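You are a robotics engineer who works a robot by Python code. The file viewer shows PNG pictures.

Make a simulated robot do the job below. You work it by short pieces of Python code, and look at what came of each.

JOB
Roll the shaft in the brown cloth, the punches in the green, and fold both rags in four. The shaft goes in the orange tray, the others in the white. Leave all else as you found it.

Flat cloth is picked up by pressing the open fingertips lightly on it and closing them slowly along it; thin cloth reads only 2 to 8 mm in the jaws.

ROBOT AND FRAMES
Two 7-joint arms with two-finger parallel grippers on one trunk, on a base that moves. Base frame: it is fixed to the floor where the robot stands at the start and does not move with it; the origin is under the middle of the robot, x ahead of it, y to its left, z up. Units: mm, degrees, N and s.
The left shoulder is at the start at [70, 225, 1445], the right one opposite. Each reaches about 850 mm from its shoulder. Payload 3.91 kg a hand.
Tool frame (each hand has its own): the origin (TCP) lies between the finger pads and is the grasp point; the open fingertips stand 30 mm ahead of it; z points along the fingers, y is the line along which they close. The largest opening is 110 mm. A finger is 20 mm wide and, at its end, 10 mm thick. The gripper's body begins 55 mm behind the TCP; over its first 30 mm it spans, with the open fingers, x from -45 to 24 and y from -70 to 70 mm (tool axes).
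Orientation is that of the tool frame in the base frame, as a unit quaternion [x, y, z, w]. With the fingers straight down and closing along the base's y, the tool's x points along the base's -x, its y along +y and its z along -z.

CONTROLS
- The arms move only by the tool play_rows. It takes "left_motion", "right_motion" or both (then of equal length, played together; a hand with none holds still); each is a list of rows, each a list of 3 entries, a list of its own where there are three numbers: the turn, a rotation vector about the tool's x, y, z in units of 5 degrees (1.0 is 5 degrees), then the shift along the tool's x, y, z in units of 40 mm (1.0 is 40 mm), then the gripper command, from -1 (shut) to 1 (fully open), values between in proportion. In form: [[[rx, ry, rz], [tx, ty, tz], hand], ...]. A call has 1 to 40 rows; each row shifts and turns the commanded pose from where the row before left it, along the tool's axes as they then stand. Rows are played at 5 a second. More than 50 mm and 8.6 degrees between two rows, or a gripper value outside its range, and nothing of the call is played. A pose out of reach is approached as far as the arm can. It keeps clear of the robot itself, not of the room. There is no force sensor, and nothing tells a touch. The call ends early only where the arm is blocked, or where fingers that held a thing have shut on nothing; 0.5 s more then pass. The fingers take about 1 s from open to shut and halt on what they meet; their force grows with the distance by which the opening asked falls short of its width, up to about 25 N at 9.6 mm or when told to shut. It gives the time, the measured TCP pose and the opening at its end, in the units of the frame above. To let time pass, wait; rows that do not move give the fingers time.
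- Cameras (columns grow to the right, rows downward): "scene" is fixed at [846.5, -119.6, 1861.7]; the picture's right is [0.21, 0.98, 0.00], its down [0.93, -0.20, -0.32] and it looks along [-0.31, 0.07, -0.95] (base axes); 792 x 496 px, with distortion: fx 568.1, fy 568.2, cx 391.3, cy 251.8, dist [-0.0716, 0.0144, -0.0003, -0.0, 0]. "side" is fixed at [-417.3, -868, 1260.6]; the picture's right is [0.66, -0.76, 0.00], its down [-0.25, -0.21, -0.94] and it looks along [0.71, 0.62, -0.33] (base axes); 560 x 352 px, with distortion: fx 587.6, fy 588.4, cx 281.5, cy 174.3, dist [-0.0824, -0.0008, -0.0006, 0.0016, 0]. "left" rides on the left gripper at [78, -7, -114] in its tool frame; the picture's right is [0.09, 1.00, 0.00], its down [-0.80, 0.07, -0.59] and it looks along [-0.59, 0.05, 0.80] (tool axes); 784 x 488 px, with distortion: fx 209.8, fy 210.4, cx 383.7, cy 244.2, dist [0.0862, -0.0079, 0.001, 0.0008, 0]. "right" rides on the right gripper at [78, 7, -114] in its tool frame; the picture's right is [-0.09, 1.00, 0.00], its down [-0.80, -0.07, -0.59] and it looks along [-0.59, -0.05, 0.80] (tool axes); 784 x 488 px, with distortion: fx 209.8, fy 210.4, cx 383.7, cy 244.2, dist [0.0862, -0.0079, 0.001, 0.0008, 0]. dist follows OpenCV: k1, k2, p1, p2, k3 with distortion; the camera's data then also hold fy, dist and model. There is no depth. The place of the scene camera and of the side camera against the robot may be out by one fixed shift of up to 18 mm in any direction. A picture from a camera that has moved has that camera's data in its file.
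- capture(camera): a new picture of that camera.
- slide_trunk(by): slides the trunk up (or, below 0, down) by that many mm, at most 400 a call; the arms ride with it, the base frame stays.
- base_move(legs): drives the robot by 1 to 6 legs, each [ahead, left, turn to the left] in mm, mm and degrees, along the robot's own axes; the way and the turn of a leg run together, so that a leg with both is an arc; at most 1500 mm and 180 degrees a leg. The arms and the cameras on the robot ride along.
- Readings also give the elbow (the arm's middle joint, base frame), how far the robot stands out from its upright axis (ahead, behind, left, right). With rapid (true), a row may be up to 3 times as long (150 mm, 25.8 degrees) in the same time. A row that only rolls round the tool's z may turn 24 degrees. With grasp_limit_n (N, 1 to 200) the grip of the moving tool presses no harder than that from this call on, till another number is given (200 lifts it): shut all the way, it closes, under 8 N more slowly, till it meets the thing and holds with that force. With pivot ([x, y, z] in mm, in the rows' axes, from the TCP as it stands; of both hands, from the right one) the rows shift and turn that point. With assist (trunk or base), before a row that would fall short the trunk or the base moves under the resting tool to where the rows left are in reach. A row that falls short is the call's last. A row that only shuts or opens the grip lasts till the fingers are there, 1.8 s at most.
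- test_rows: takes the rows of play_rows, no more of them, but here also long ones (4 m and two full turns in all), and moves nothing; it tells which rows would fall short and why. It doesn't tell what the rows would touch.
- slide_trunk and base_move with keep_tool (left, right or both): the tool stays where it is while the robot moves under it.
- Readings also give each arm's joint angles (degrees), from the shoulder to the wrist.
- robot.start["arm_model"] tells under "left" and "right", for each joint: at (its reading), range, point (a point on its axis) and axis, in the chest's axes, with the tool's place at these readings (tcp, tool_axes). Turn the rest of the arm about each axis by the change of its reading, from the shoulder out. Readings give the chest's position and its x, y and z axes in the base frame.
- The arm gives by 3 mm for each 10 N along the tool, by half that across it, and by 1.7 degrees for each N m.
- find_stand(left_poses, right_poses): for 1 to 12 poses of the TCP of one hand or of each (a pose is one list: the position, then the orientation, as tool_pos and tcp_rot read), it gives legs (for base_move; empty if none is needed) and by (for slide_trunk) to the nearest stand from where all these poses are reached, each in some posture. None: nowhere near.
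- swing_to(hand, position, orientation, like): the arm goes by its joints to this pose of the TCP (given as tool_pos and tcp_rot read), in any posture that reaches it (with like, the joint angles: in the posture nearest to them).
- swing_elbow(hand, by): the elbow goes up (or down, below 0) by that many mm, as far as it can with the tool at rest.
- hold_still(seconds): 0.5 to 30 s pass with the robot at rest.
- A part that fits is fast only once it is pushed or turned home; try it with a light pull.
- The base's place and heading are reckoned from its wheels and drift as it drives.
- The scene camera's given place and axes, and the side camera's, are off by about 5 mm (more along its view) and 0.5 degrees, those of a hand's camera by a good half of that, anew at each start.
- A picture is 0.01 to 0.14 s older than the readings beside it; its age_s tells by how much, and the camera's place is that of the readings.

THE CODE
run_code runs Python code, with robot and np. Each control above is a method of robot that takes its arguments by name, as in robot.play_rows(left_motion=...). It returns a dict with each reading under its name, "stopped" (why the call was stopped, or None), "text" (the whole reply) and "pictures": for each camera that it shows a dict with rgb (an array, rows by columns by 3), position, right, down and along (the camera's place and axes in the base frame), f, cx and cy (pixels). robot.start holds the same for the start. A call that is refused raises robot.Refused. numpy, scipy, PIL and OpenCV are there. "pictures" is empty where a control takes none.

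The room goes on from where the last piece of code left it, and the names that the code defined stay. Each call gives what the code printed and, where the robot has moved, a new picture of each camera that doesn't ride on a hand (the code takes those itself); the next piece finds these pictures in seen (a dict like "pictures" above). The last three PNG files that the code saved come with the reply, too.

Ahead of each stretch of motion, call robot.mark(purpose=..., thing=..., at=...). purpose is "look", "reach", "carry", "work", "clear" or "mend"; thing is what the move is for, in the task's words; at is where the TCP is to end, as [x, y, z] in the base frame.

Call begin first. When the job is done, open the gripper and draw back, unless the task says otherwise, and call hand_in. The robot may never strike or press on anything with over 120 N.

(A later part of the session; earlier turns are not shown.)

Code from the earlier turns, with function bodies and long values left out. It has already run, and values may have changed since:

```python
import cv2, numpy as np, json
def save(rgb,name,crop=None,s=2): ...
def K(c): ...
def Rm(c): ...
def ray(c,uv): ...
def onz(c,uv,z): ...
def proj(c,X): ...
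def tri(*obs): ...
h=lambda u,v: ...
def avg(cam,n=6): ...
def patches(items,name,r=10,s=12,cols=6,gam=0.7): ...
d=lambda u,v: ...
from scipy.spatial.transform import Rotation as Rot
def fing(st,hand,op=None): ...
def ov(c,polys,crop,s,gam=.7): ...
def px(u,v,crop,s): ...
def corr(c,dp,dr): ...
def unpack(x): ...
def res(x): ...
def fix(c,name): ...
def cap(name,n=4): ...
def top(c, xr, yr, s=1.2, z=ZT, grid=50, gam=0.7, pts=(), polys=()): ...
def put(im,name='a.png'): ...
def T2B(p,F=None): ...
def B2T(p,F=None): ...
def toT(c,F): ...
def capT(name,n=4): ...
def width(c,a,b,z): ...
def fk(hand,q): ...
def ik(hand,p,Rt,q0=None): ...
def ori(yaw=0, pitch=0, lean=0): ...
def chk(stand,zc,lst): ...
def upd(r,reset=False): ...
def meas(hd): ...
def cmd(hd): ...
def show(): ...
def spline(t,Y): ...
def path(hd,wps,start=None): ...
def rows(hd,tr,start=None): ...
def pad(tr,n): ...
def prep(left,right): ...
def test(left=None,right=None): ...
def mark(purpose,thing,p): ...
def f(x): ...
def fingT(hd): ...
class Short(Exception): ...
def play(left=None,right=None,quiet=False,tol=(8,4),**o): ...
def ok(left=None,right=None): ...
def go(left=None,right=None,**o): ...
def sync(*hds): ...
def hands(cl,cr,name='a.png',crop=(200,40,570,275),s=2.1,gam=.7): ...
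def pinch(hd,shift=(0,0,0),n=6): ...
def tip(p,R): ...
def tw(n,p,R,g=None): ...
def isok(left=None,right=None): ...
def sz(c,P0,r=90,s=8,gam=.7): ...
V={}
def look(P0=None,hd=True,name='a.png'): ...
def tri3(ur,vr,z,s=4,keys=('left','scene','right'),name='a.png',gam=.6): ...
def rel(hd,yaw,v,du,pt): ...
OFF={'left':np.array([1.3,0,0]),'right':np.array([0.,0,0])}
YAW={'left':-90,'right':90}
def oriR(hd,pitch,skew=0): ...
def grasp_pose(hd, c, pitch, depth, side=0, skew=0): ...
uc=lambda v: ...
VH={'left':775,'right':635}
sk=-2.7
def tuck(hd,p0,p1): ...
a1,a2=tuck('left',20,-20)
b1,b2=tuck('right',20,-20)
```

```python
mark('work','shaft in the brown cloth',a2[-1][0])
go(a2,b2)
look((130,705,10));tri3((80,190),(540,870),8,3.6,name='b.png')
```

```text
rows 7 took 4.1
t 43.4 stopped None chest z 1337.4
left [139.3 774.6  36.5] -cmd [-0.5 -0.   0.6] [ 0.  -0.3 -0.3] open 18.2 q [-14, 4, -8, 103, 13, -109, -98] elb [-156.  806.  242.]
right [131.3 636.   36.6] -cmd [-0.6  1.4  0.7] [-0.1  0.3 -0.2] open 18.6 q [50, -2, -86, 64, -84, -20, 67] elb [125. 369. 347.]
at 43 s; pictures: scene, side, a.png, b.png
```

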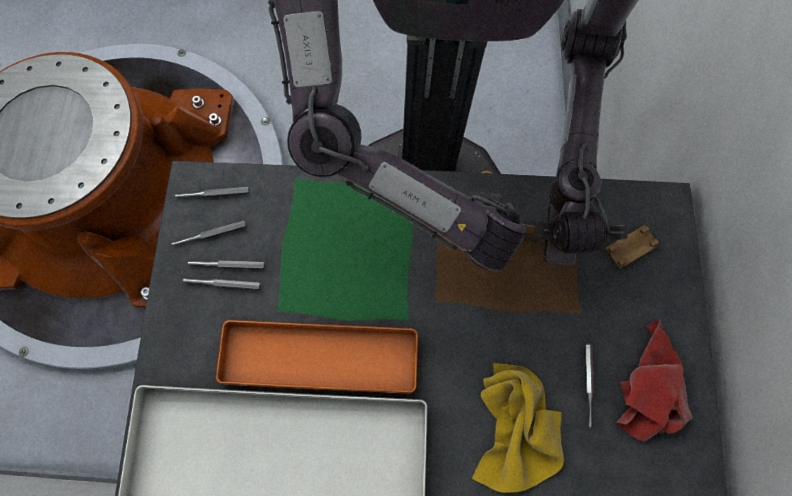

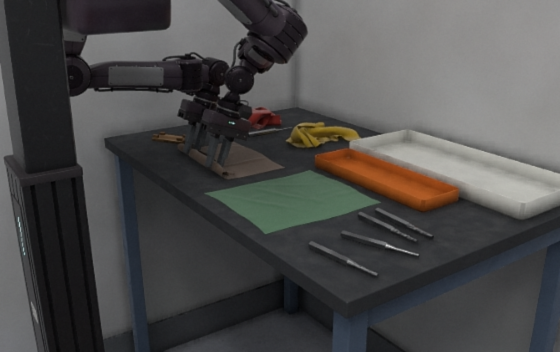

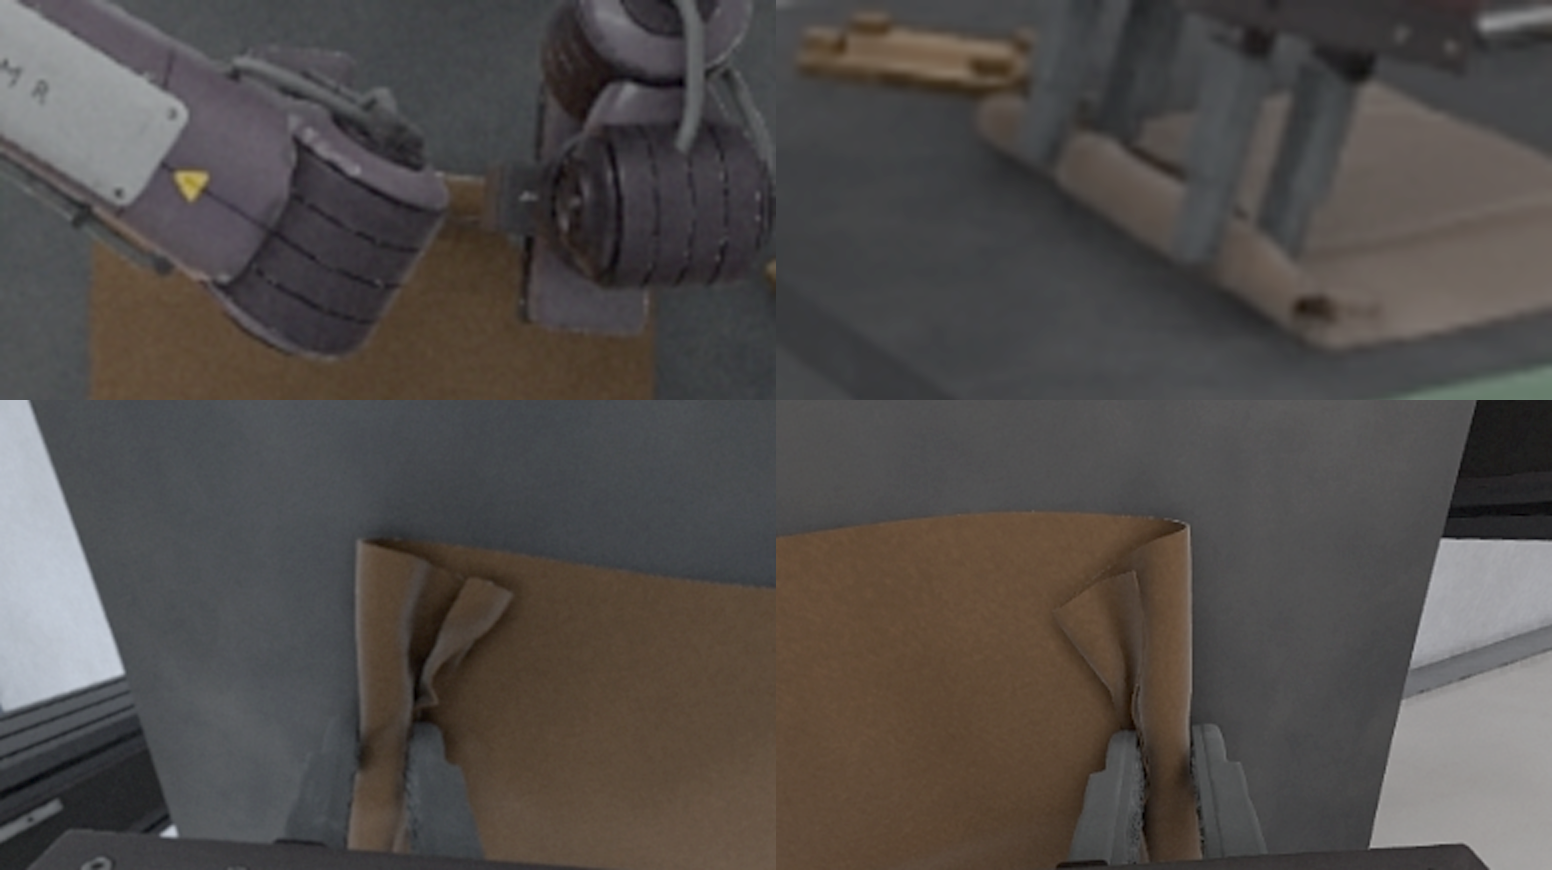

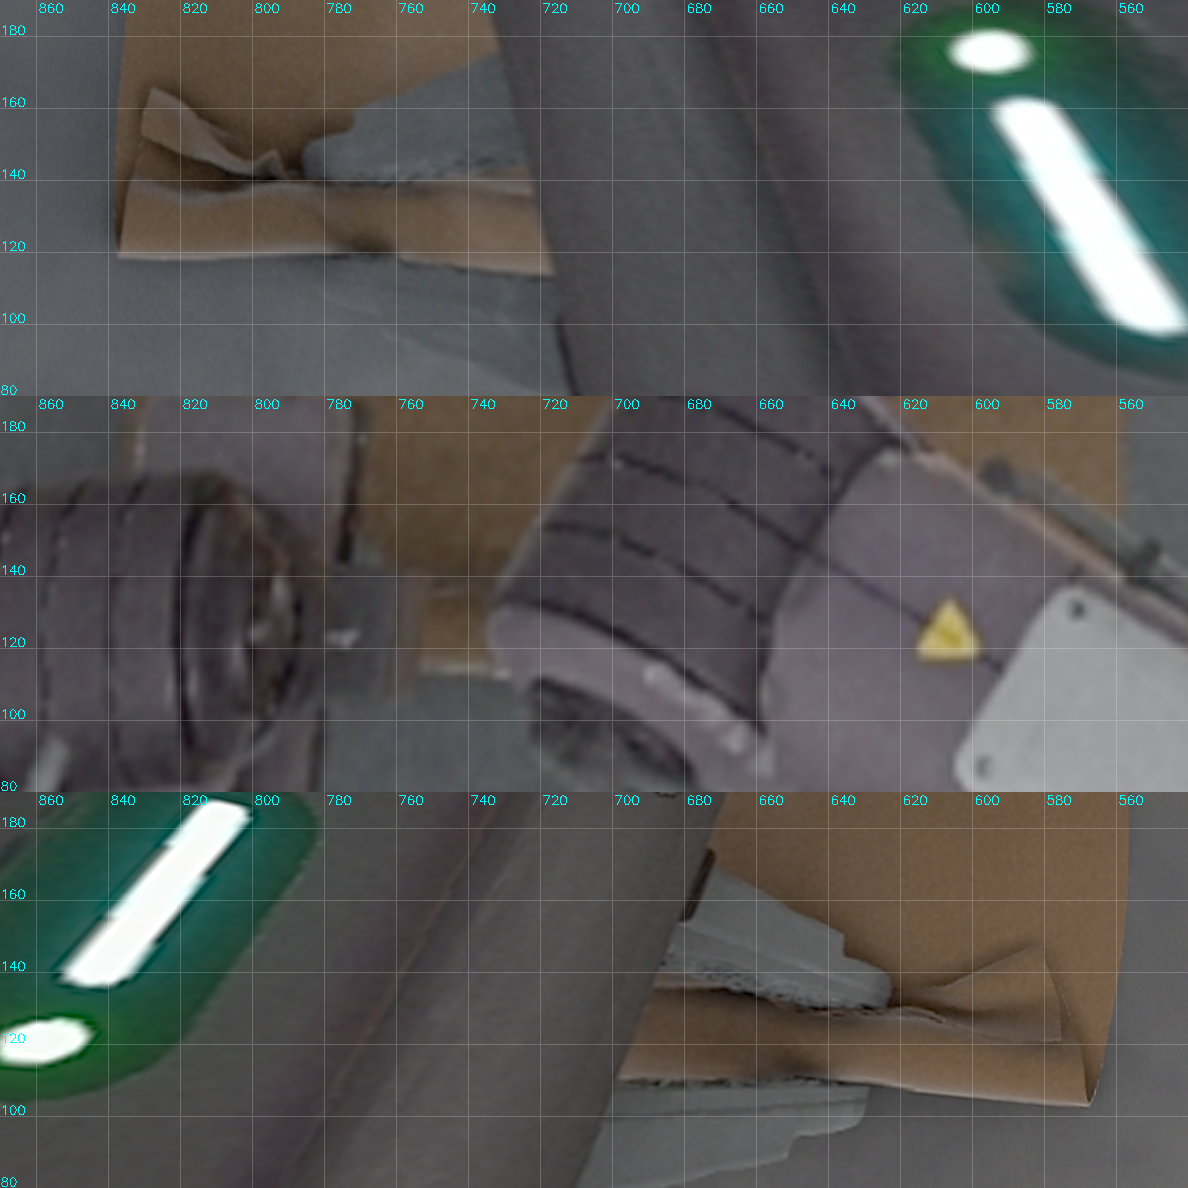

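```python
def tp(hd,u,z,v=None,pitch=0,skew=None):
    R=oriR(hd,pitch,sk if skew is None else skew)
    return tip(np.array([u,VH[hd] if v is None else v,z])+OFF[hd],R),R
UC={'left':128.5,'right':121.8}
def first(hd):
    c=np.array([UC[hd],VH[hd],11.5]);p,R=cmd(hd)
    t=[(p,R,25.)]
    t+=path(hd,[(3,*grasp_pose(hd,c,-13,-19,0,sk),25),(3,*tp(hd,UC[hd]-12,31),8),(2,*tp(hd,UC[hd]-13,18.5),8)],start=t[-1])
    return t
a1,b1=first('left'),first('right')
mark('work','shaft in the brown cloth',a1[-1][0])
go(a1,b1)
look((130,705,10))
```

```text
rows 9 took 2.7
t 46.1 stopped None chest z 1337.0
left [116.4 774.8  50.2] -cmd [-0.4 -0.2  1.7] [-0.  -0.4  0. ] open 8.3 q [-31, 4, -6, 120, 14, -88, -100] elb [-242.  802.  271.]
right [106.9 636.7  50.2] -cmd [-1.9  1.7  1.7] [0.3 0.  0.3] open 7.4 q [62, -1, -106, 88, -73, -28, 91] elb [156. 361. 390.]
at 46 s; pictures: scene, side, a.png
```

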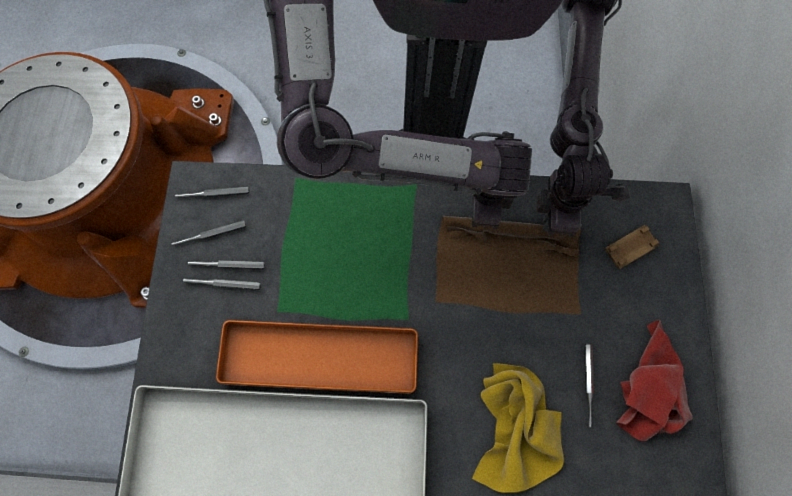

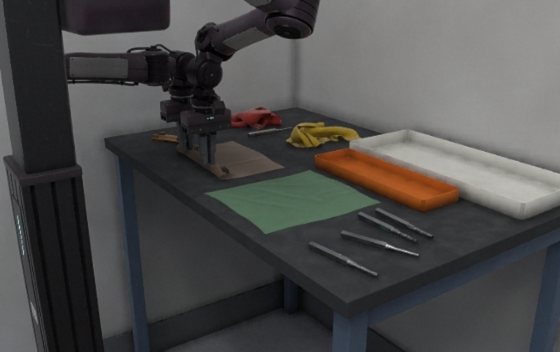

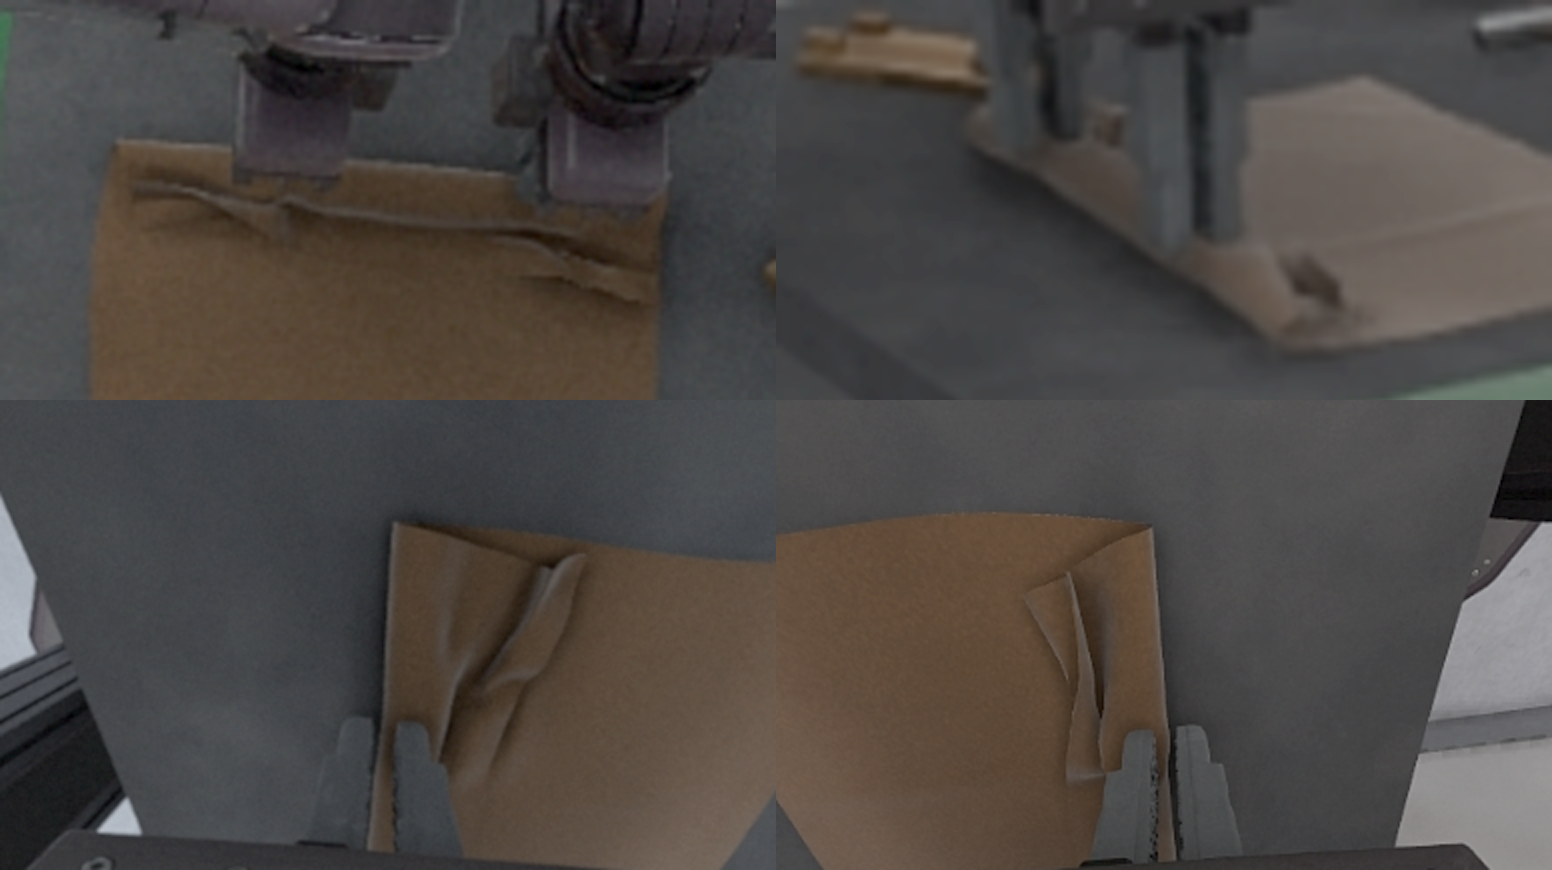

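```python
tri3((80,190),(540,870),8,3.2,name='c.png')
def sweep(hd,du,z,n):
    p,R=cmd(hd);t0=p+30*R[:,2]-OFF[hd]
    return path(hd,[(n,*tp(hd,t0[0]+du,z,t0[1]-du*.03),8)])
a1,b1=sweep('left',44,19,6),sweep('right',46,19,6)
mark('work','shaft in the brown cloth',a1[-1][0])
go(a1,b1)
look((150,705,10));tri3((100,210),(540,870),8,3.2,name='b.png')
```

```text
rows 6 took 1.6
t 47.7 stopped None chest z 1336.9
left [160.8 772.9  51.2] -cmd [ 0.  -0.8  2.2] [-0.1 -0.3  0. ] open 8.3 q [-22, 3, -6, 114, 13, -91, -99] elb [-200.  798.  252.]
right [153.  635.3  50.9] -cmd [-1.8  1.6  1.9] [0.2 0.3 0.3] open 7.4 q [64, -1, -105, 82, -72, -24, 84] elb [162. 358. 399.]
at 48 s; pictures: scene, side, c.png, a.png, b.png
```

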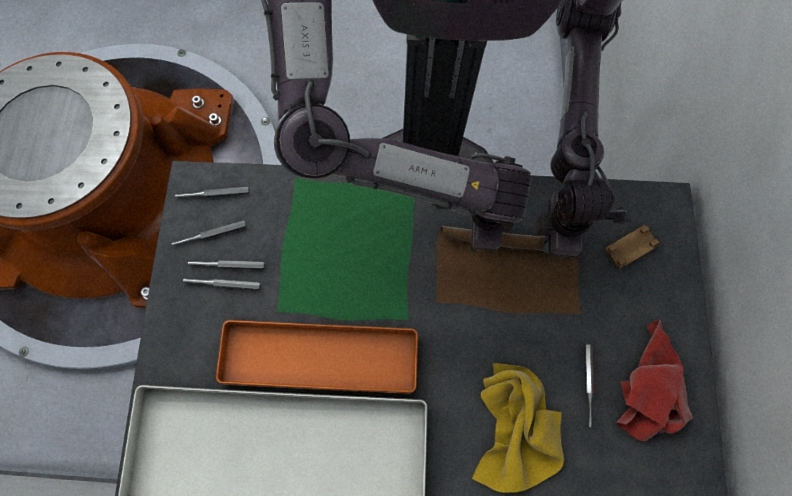

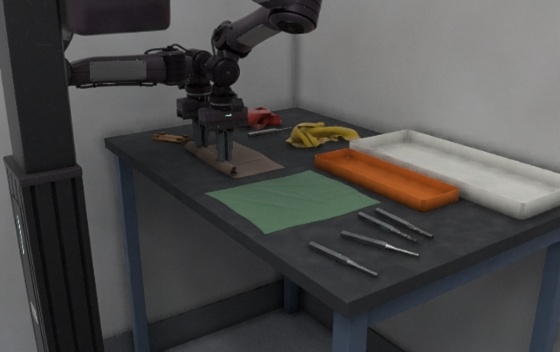

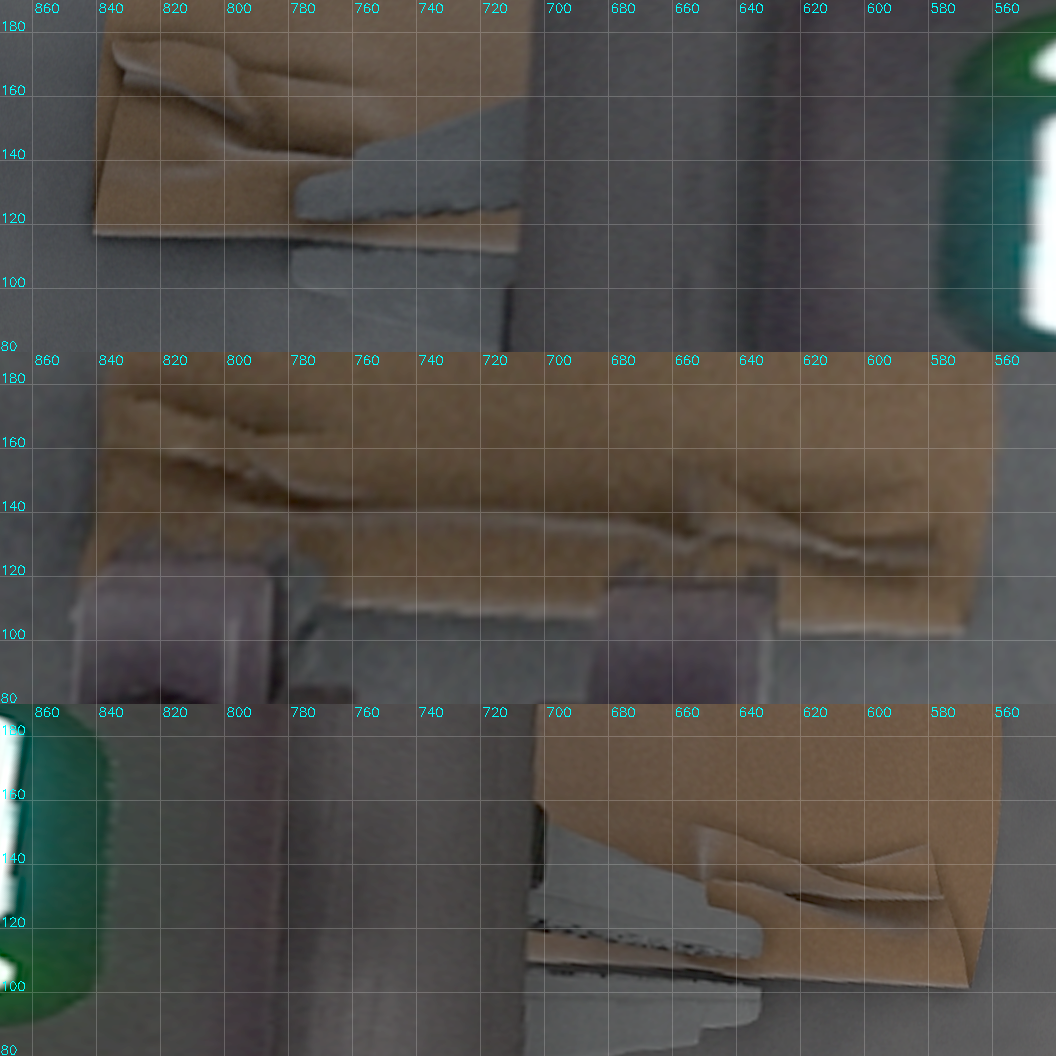

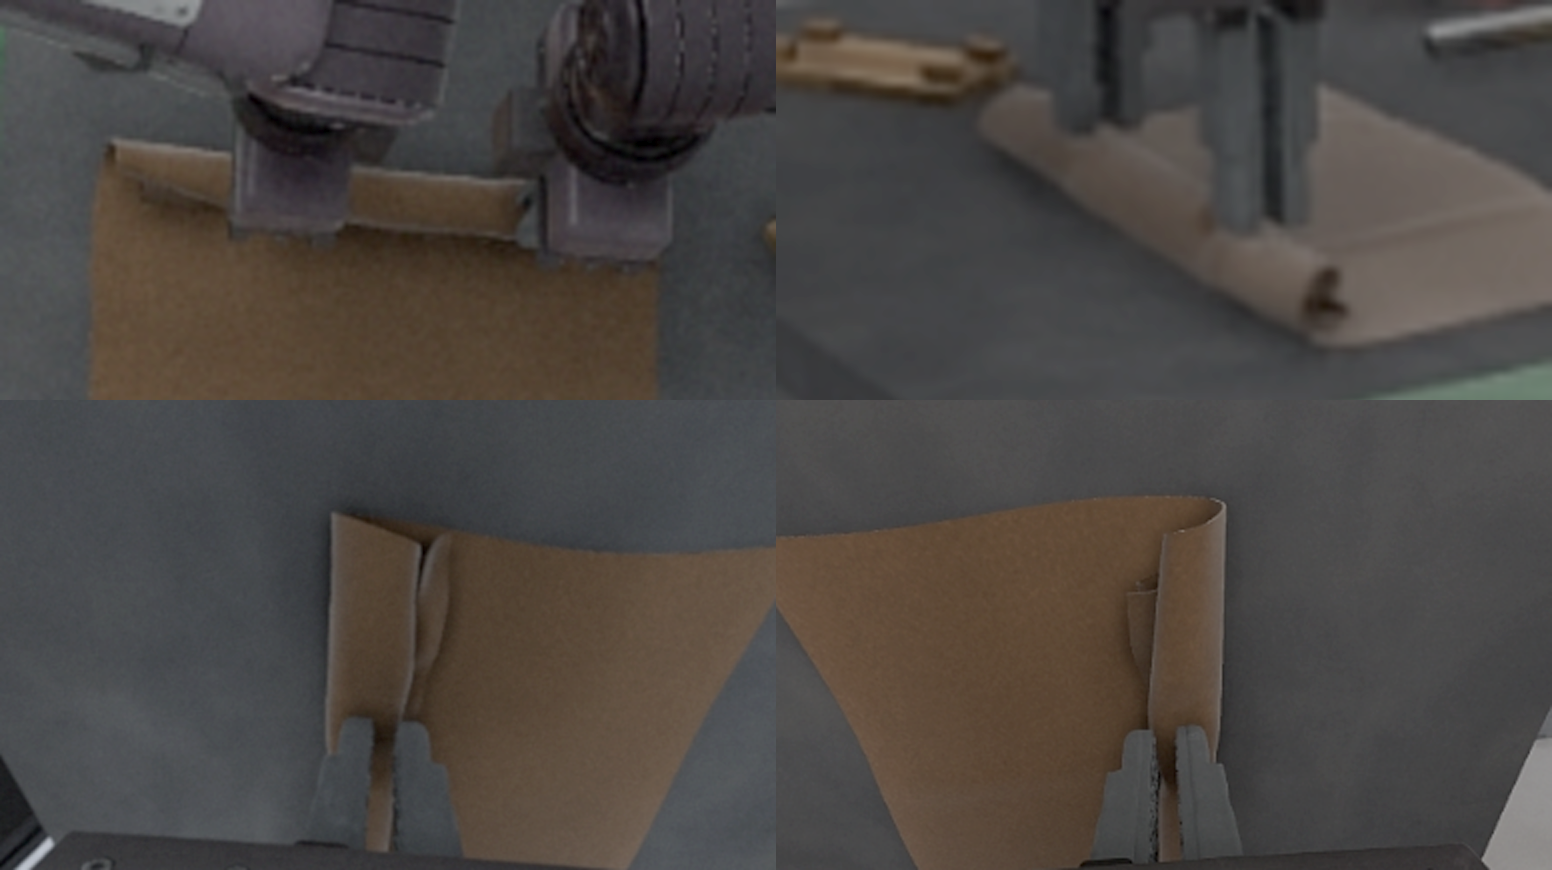

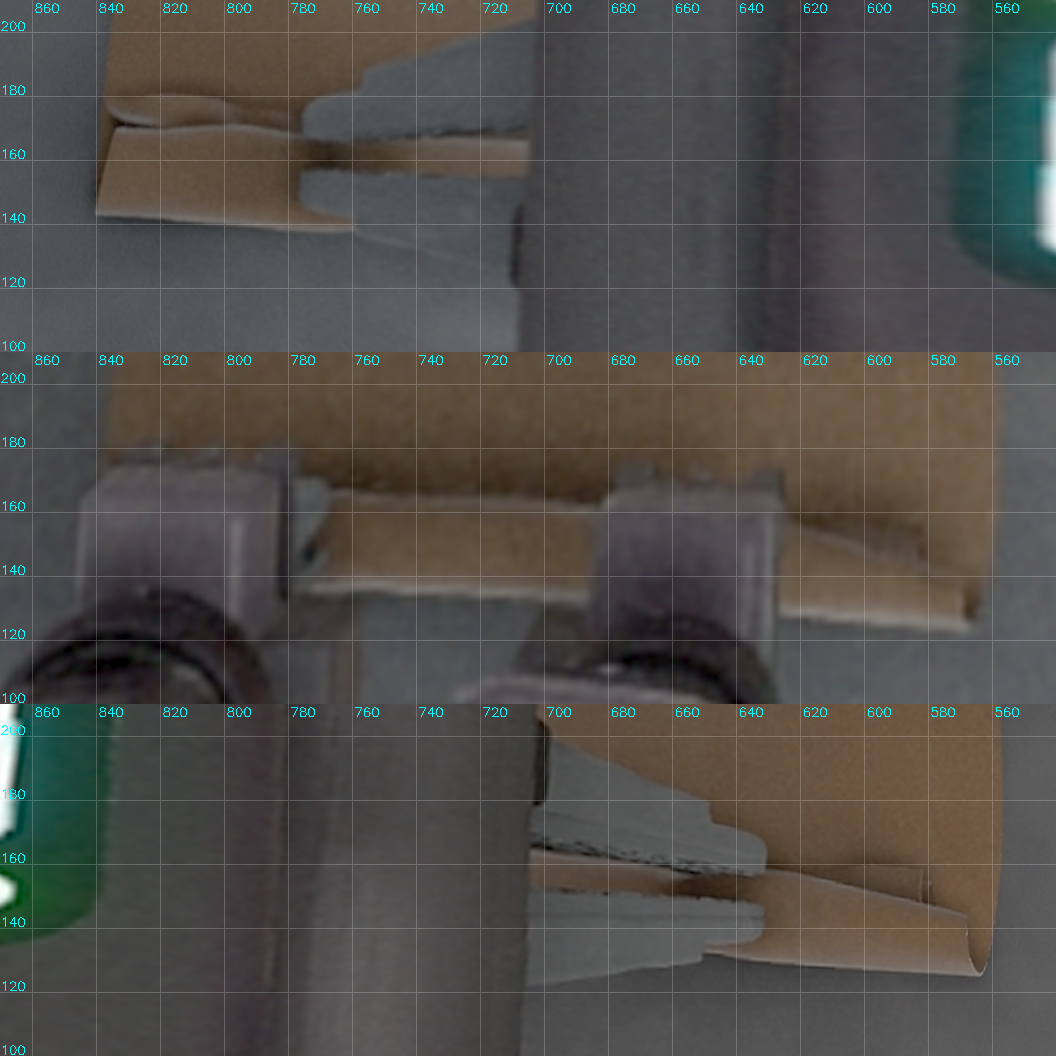

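```python
def tipT(hd):
    p,R=cmd(hd);return p+30*R[:,2]-OFF[hd]
def finish(hd,du,z):
    t0=tipT(hd)
    return path(hd,[(3,*tp(hd,t0[0]+du*.85,z,t0[1]-.6),8),(2,*tp(hd,t0[0]+du,z+14,t0[1]-.7),8)])
a1,b1=finish('left',26,19),finish('right',27,19)
mark('work','shaft in the brown cloth',a1[-1][0])
go(a1,b1)
look((160,705,10));tri3((120,230),(540,870),10,3.2,name='b.png')
```

```text
rows 5 took 1.4
t 49.1 stopped None chest z 1336.6
left [186.6 773.   63.3] -cmd [-0.2  0.   0.3] [ 0.  -0.2 -0.1] open 8.3 q [-18, 3, -6, 112, 12, -94, -98] elb [-175.  799.  245.]
right [180.6 634.4  62.9] -cmd [-1.2  1.5 -0.1] [0.2 0.3 0.3] open 7.4 q [66, 0, -103, 79, -73, -22, 82] elb [166. 357. 409.]
at 49 s; pictures: scene, side, a.png, b.png
```

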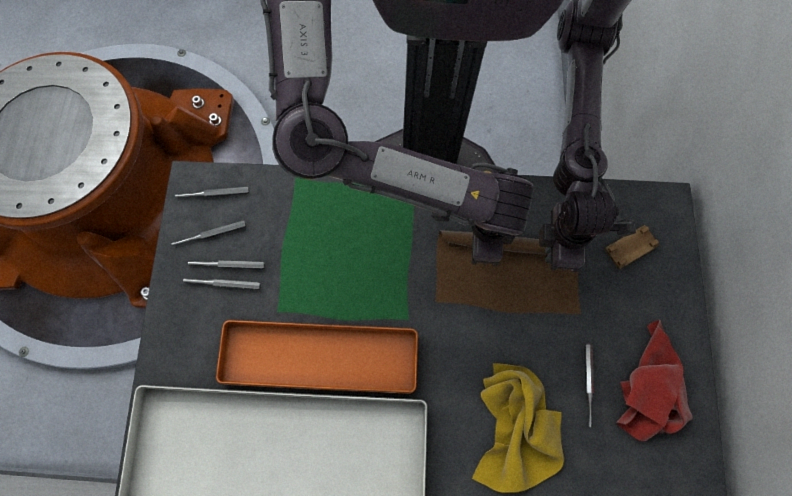

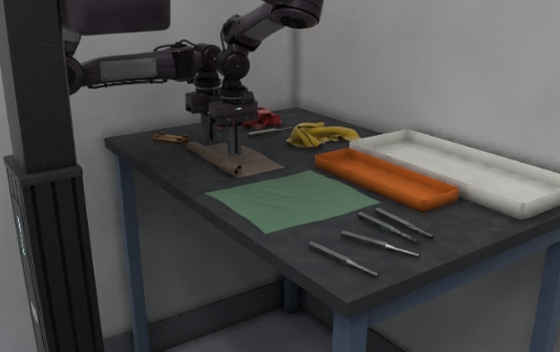

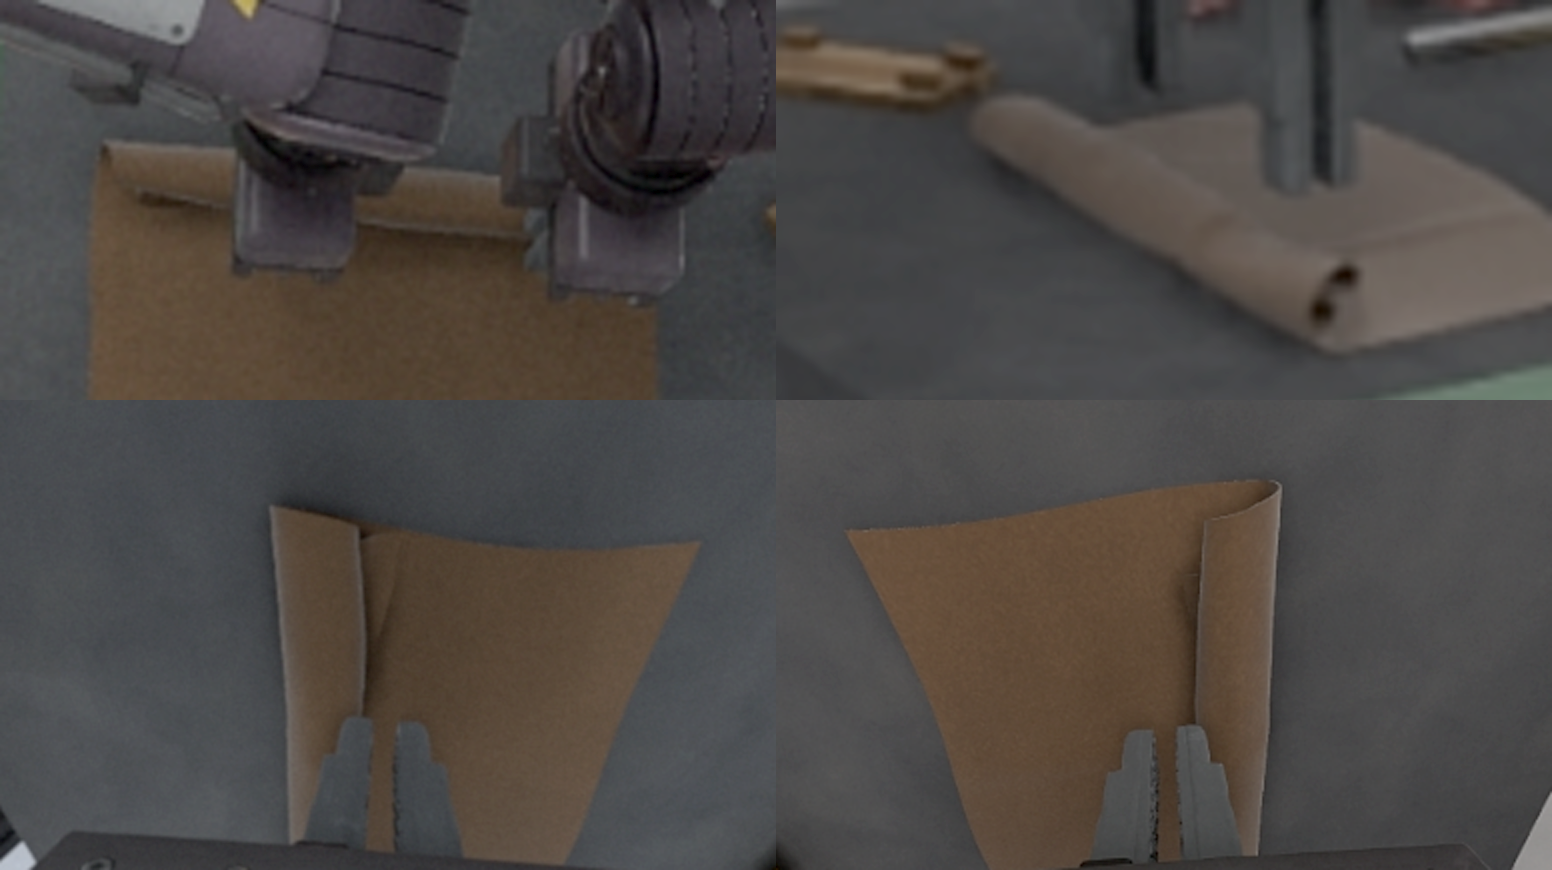

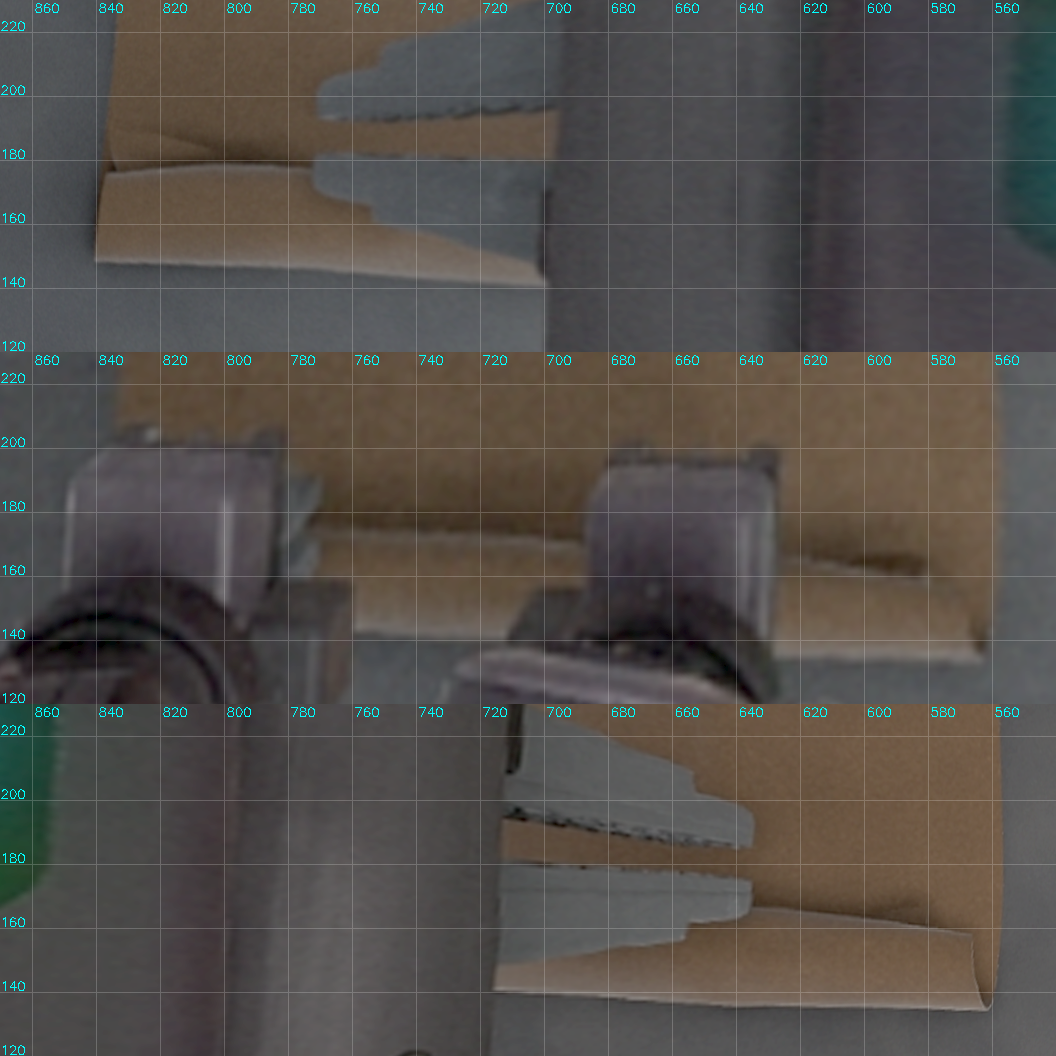

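```python
def stroke(hd,uc_,z,L=76,back=16,v=None):
    t0=tipT(hd);v=t0[1] if v is None else v;u0=uc_-back
    return path(hd,[(3,*tp(hd,u0+3,z+14,v+1),8),(2,*tp(hd,u0,z,v+1),8),(7,*tp(hd,u0+L-3,z,v-1),8),(2,*tp(hd,u0+L,z+15,v-1),8)])
a1,b1=stroke('left',159,20),stroke('right',152,20,78)
mark('work','shaft in the brown cloth',a1[-1][0])
go(a1,b1)
look((200,705,10));tri3((160,270),(540,870),10,3.2,name='b.png')
```

```text
rows 14 took 3.2
t 52.3 stopped None chest z 1337.6
left [219.3 771.7  64.8] -cmd [-1.  -0.3 -0.2] [ 0.  -0.2  0. ] open 8.3 q [-11, 2, -6, 107, 10, -95, -97] elb [-143.  795.  240.]
right [212.7 633.1  64.6] -cmd [-1.3  1.2 -0.4] [0.1 0.2 0.3] open 7.4 q [69, -2, -106, 74, -70, -16, 78] elb [174. 365. 427.]
at 52 s; pictures: scene, side, a.png, b.png
```

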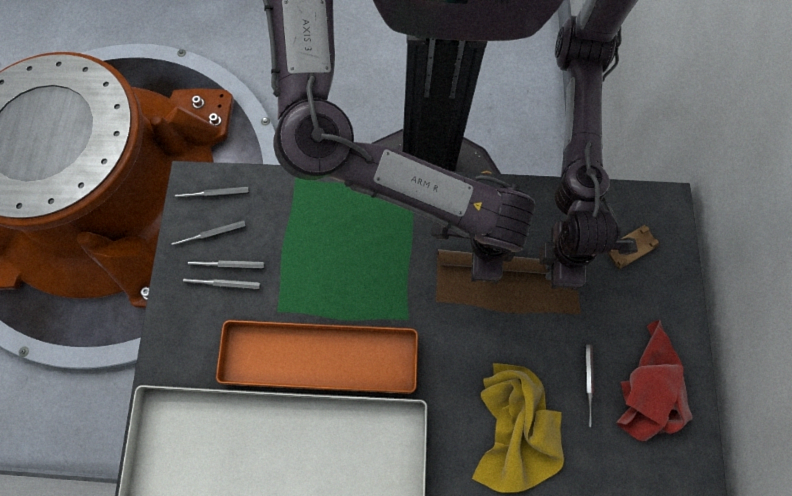

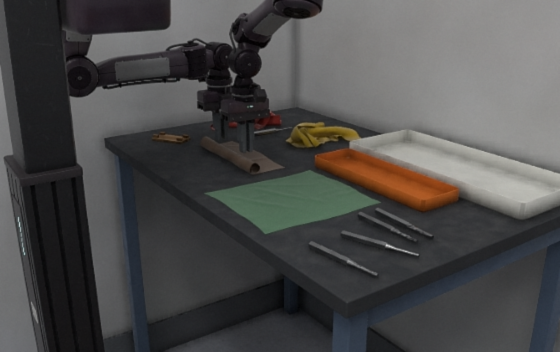

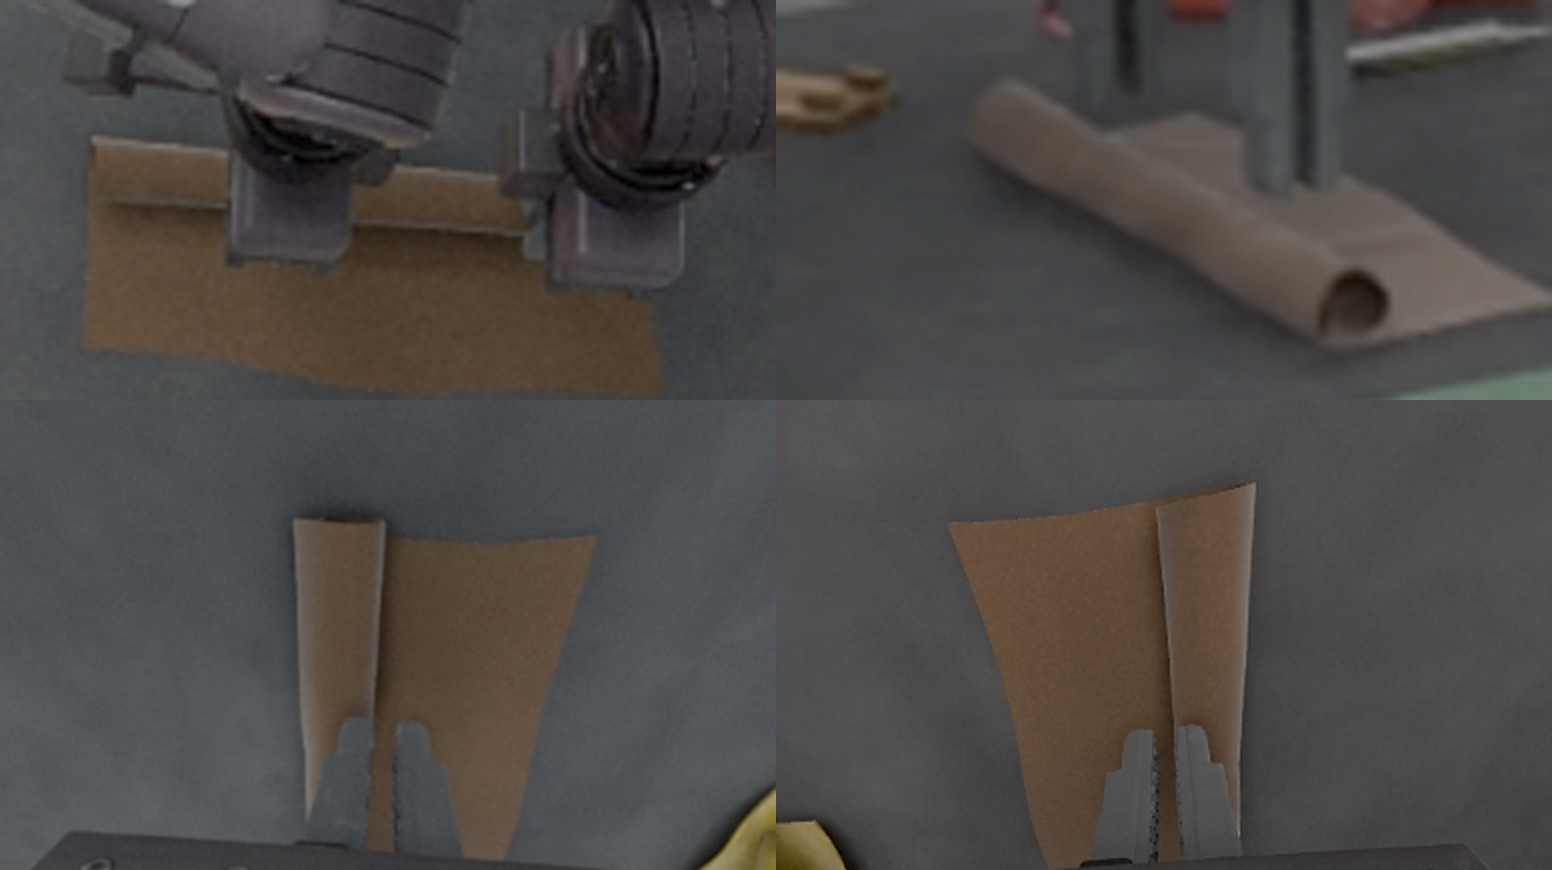

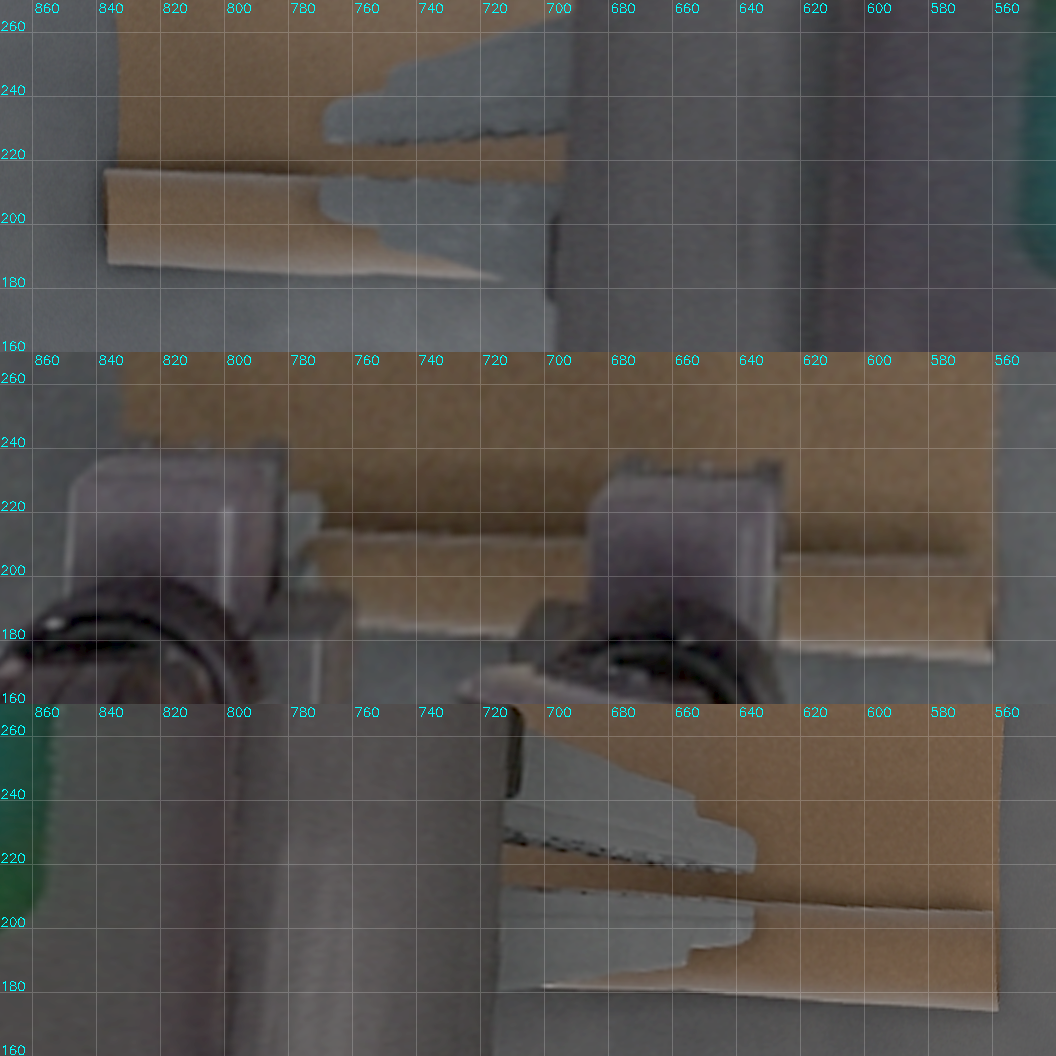

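```python
a1,b1=stroke('left',199.5,21),stroke('right',194,21,77)
mark('work','shaft in the brown cloth',a1[-1][0])
go(a1,b1)
for k in('scene','left','right'): V[k]=capT(k)
tri3((205,305),(540,870),10,3.2,name='b.png')
```

```text
rows 14 took 3.3
t 55.6 stopped None chest z 1336.7
left [260.8 771.5  65.6] -cmd [-0.   0.6 -0.4] [ 0.  -0.2  0. ] open 8.3 q [-4, 1, -5, 100, 8, -96, -96] elb [-102.  791.  236.]
right [254.5 633.4  65.4] -cmd [-0.5  2.5 -0.6] [0.2 0.3 0.3] open 7.4 q [71, -4, -106, 65, -69, -11, 72] elb [175. 376. 434.]
at 56 s; pictures: scene, side, b.png
```

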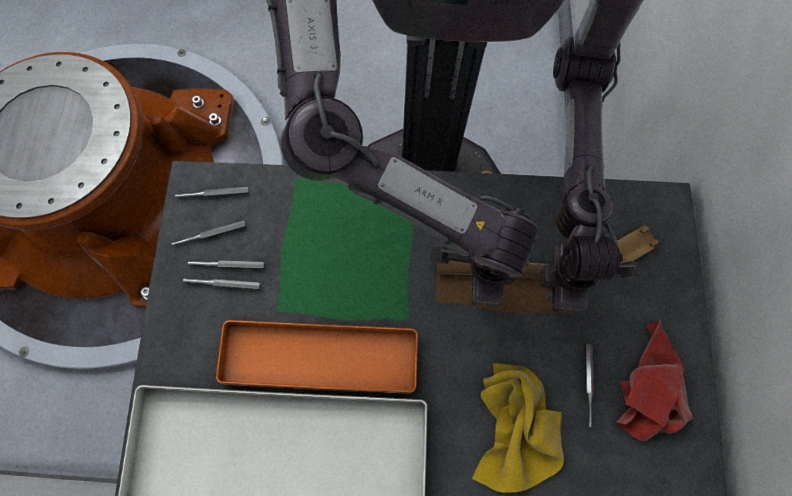

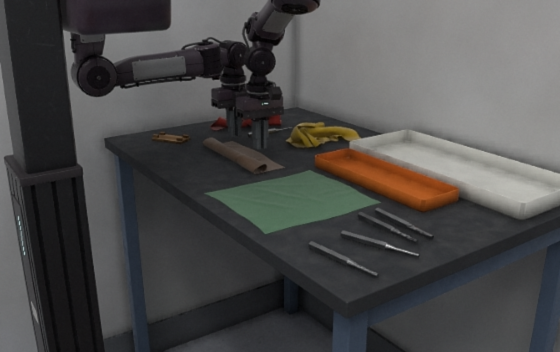

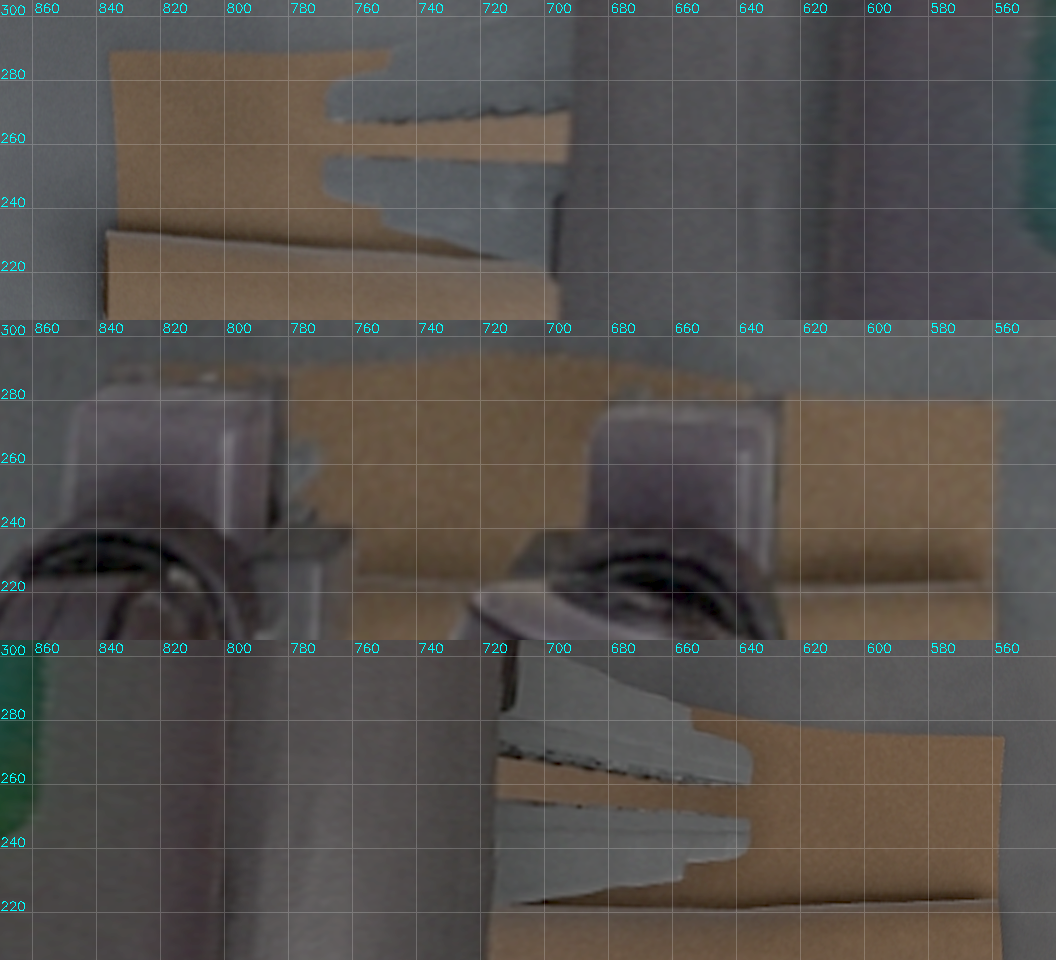

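```python
look((210,705,10));tri3((170,260),(540,870),12,3.2,name='b.png')
```

```text
at 56 s; pictures: a.png, b.png
```

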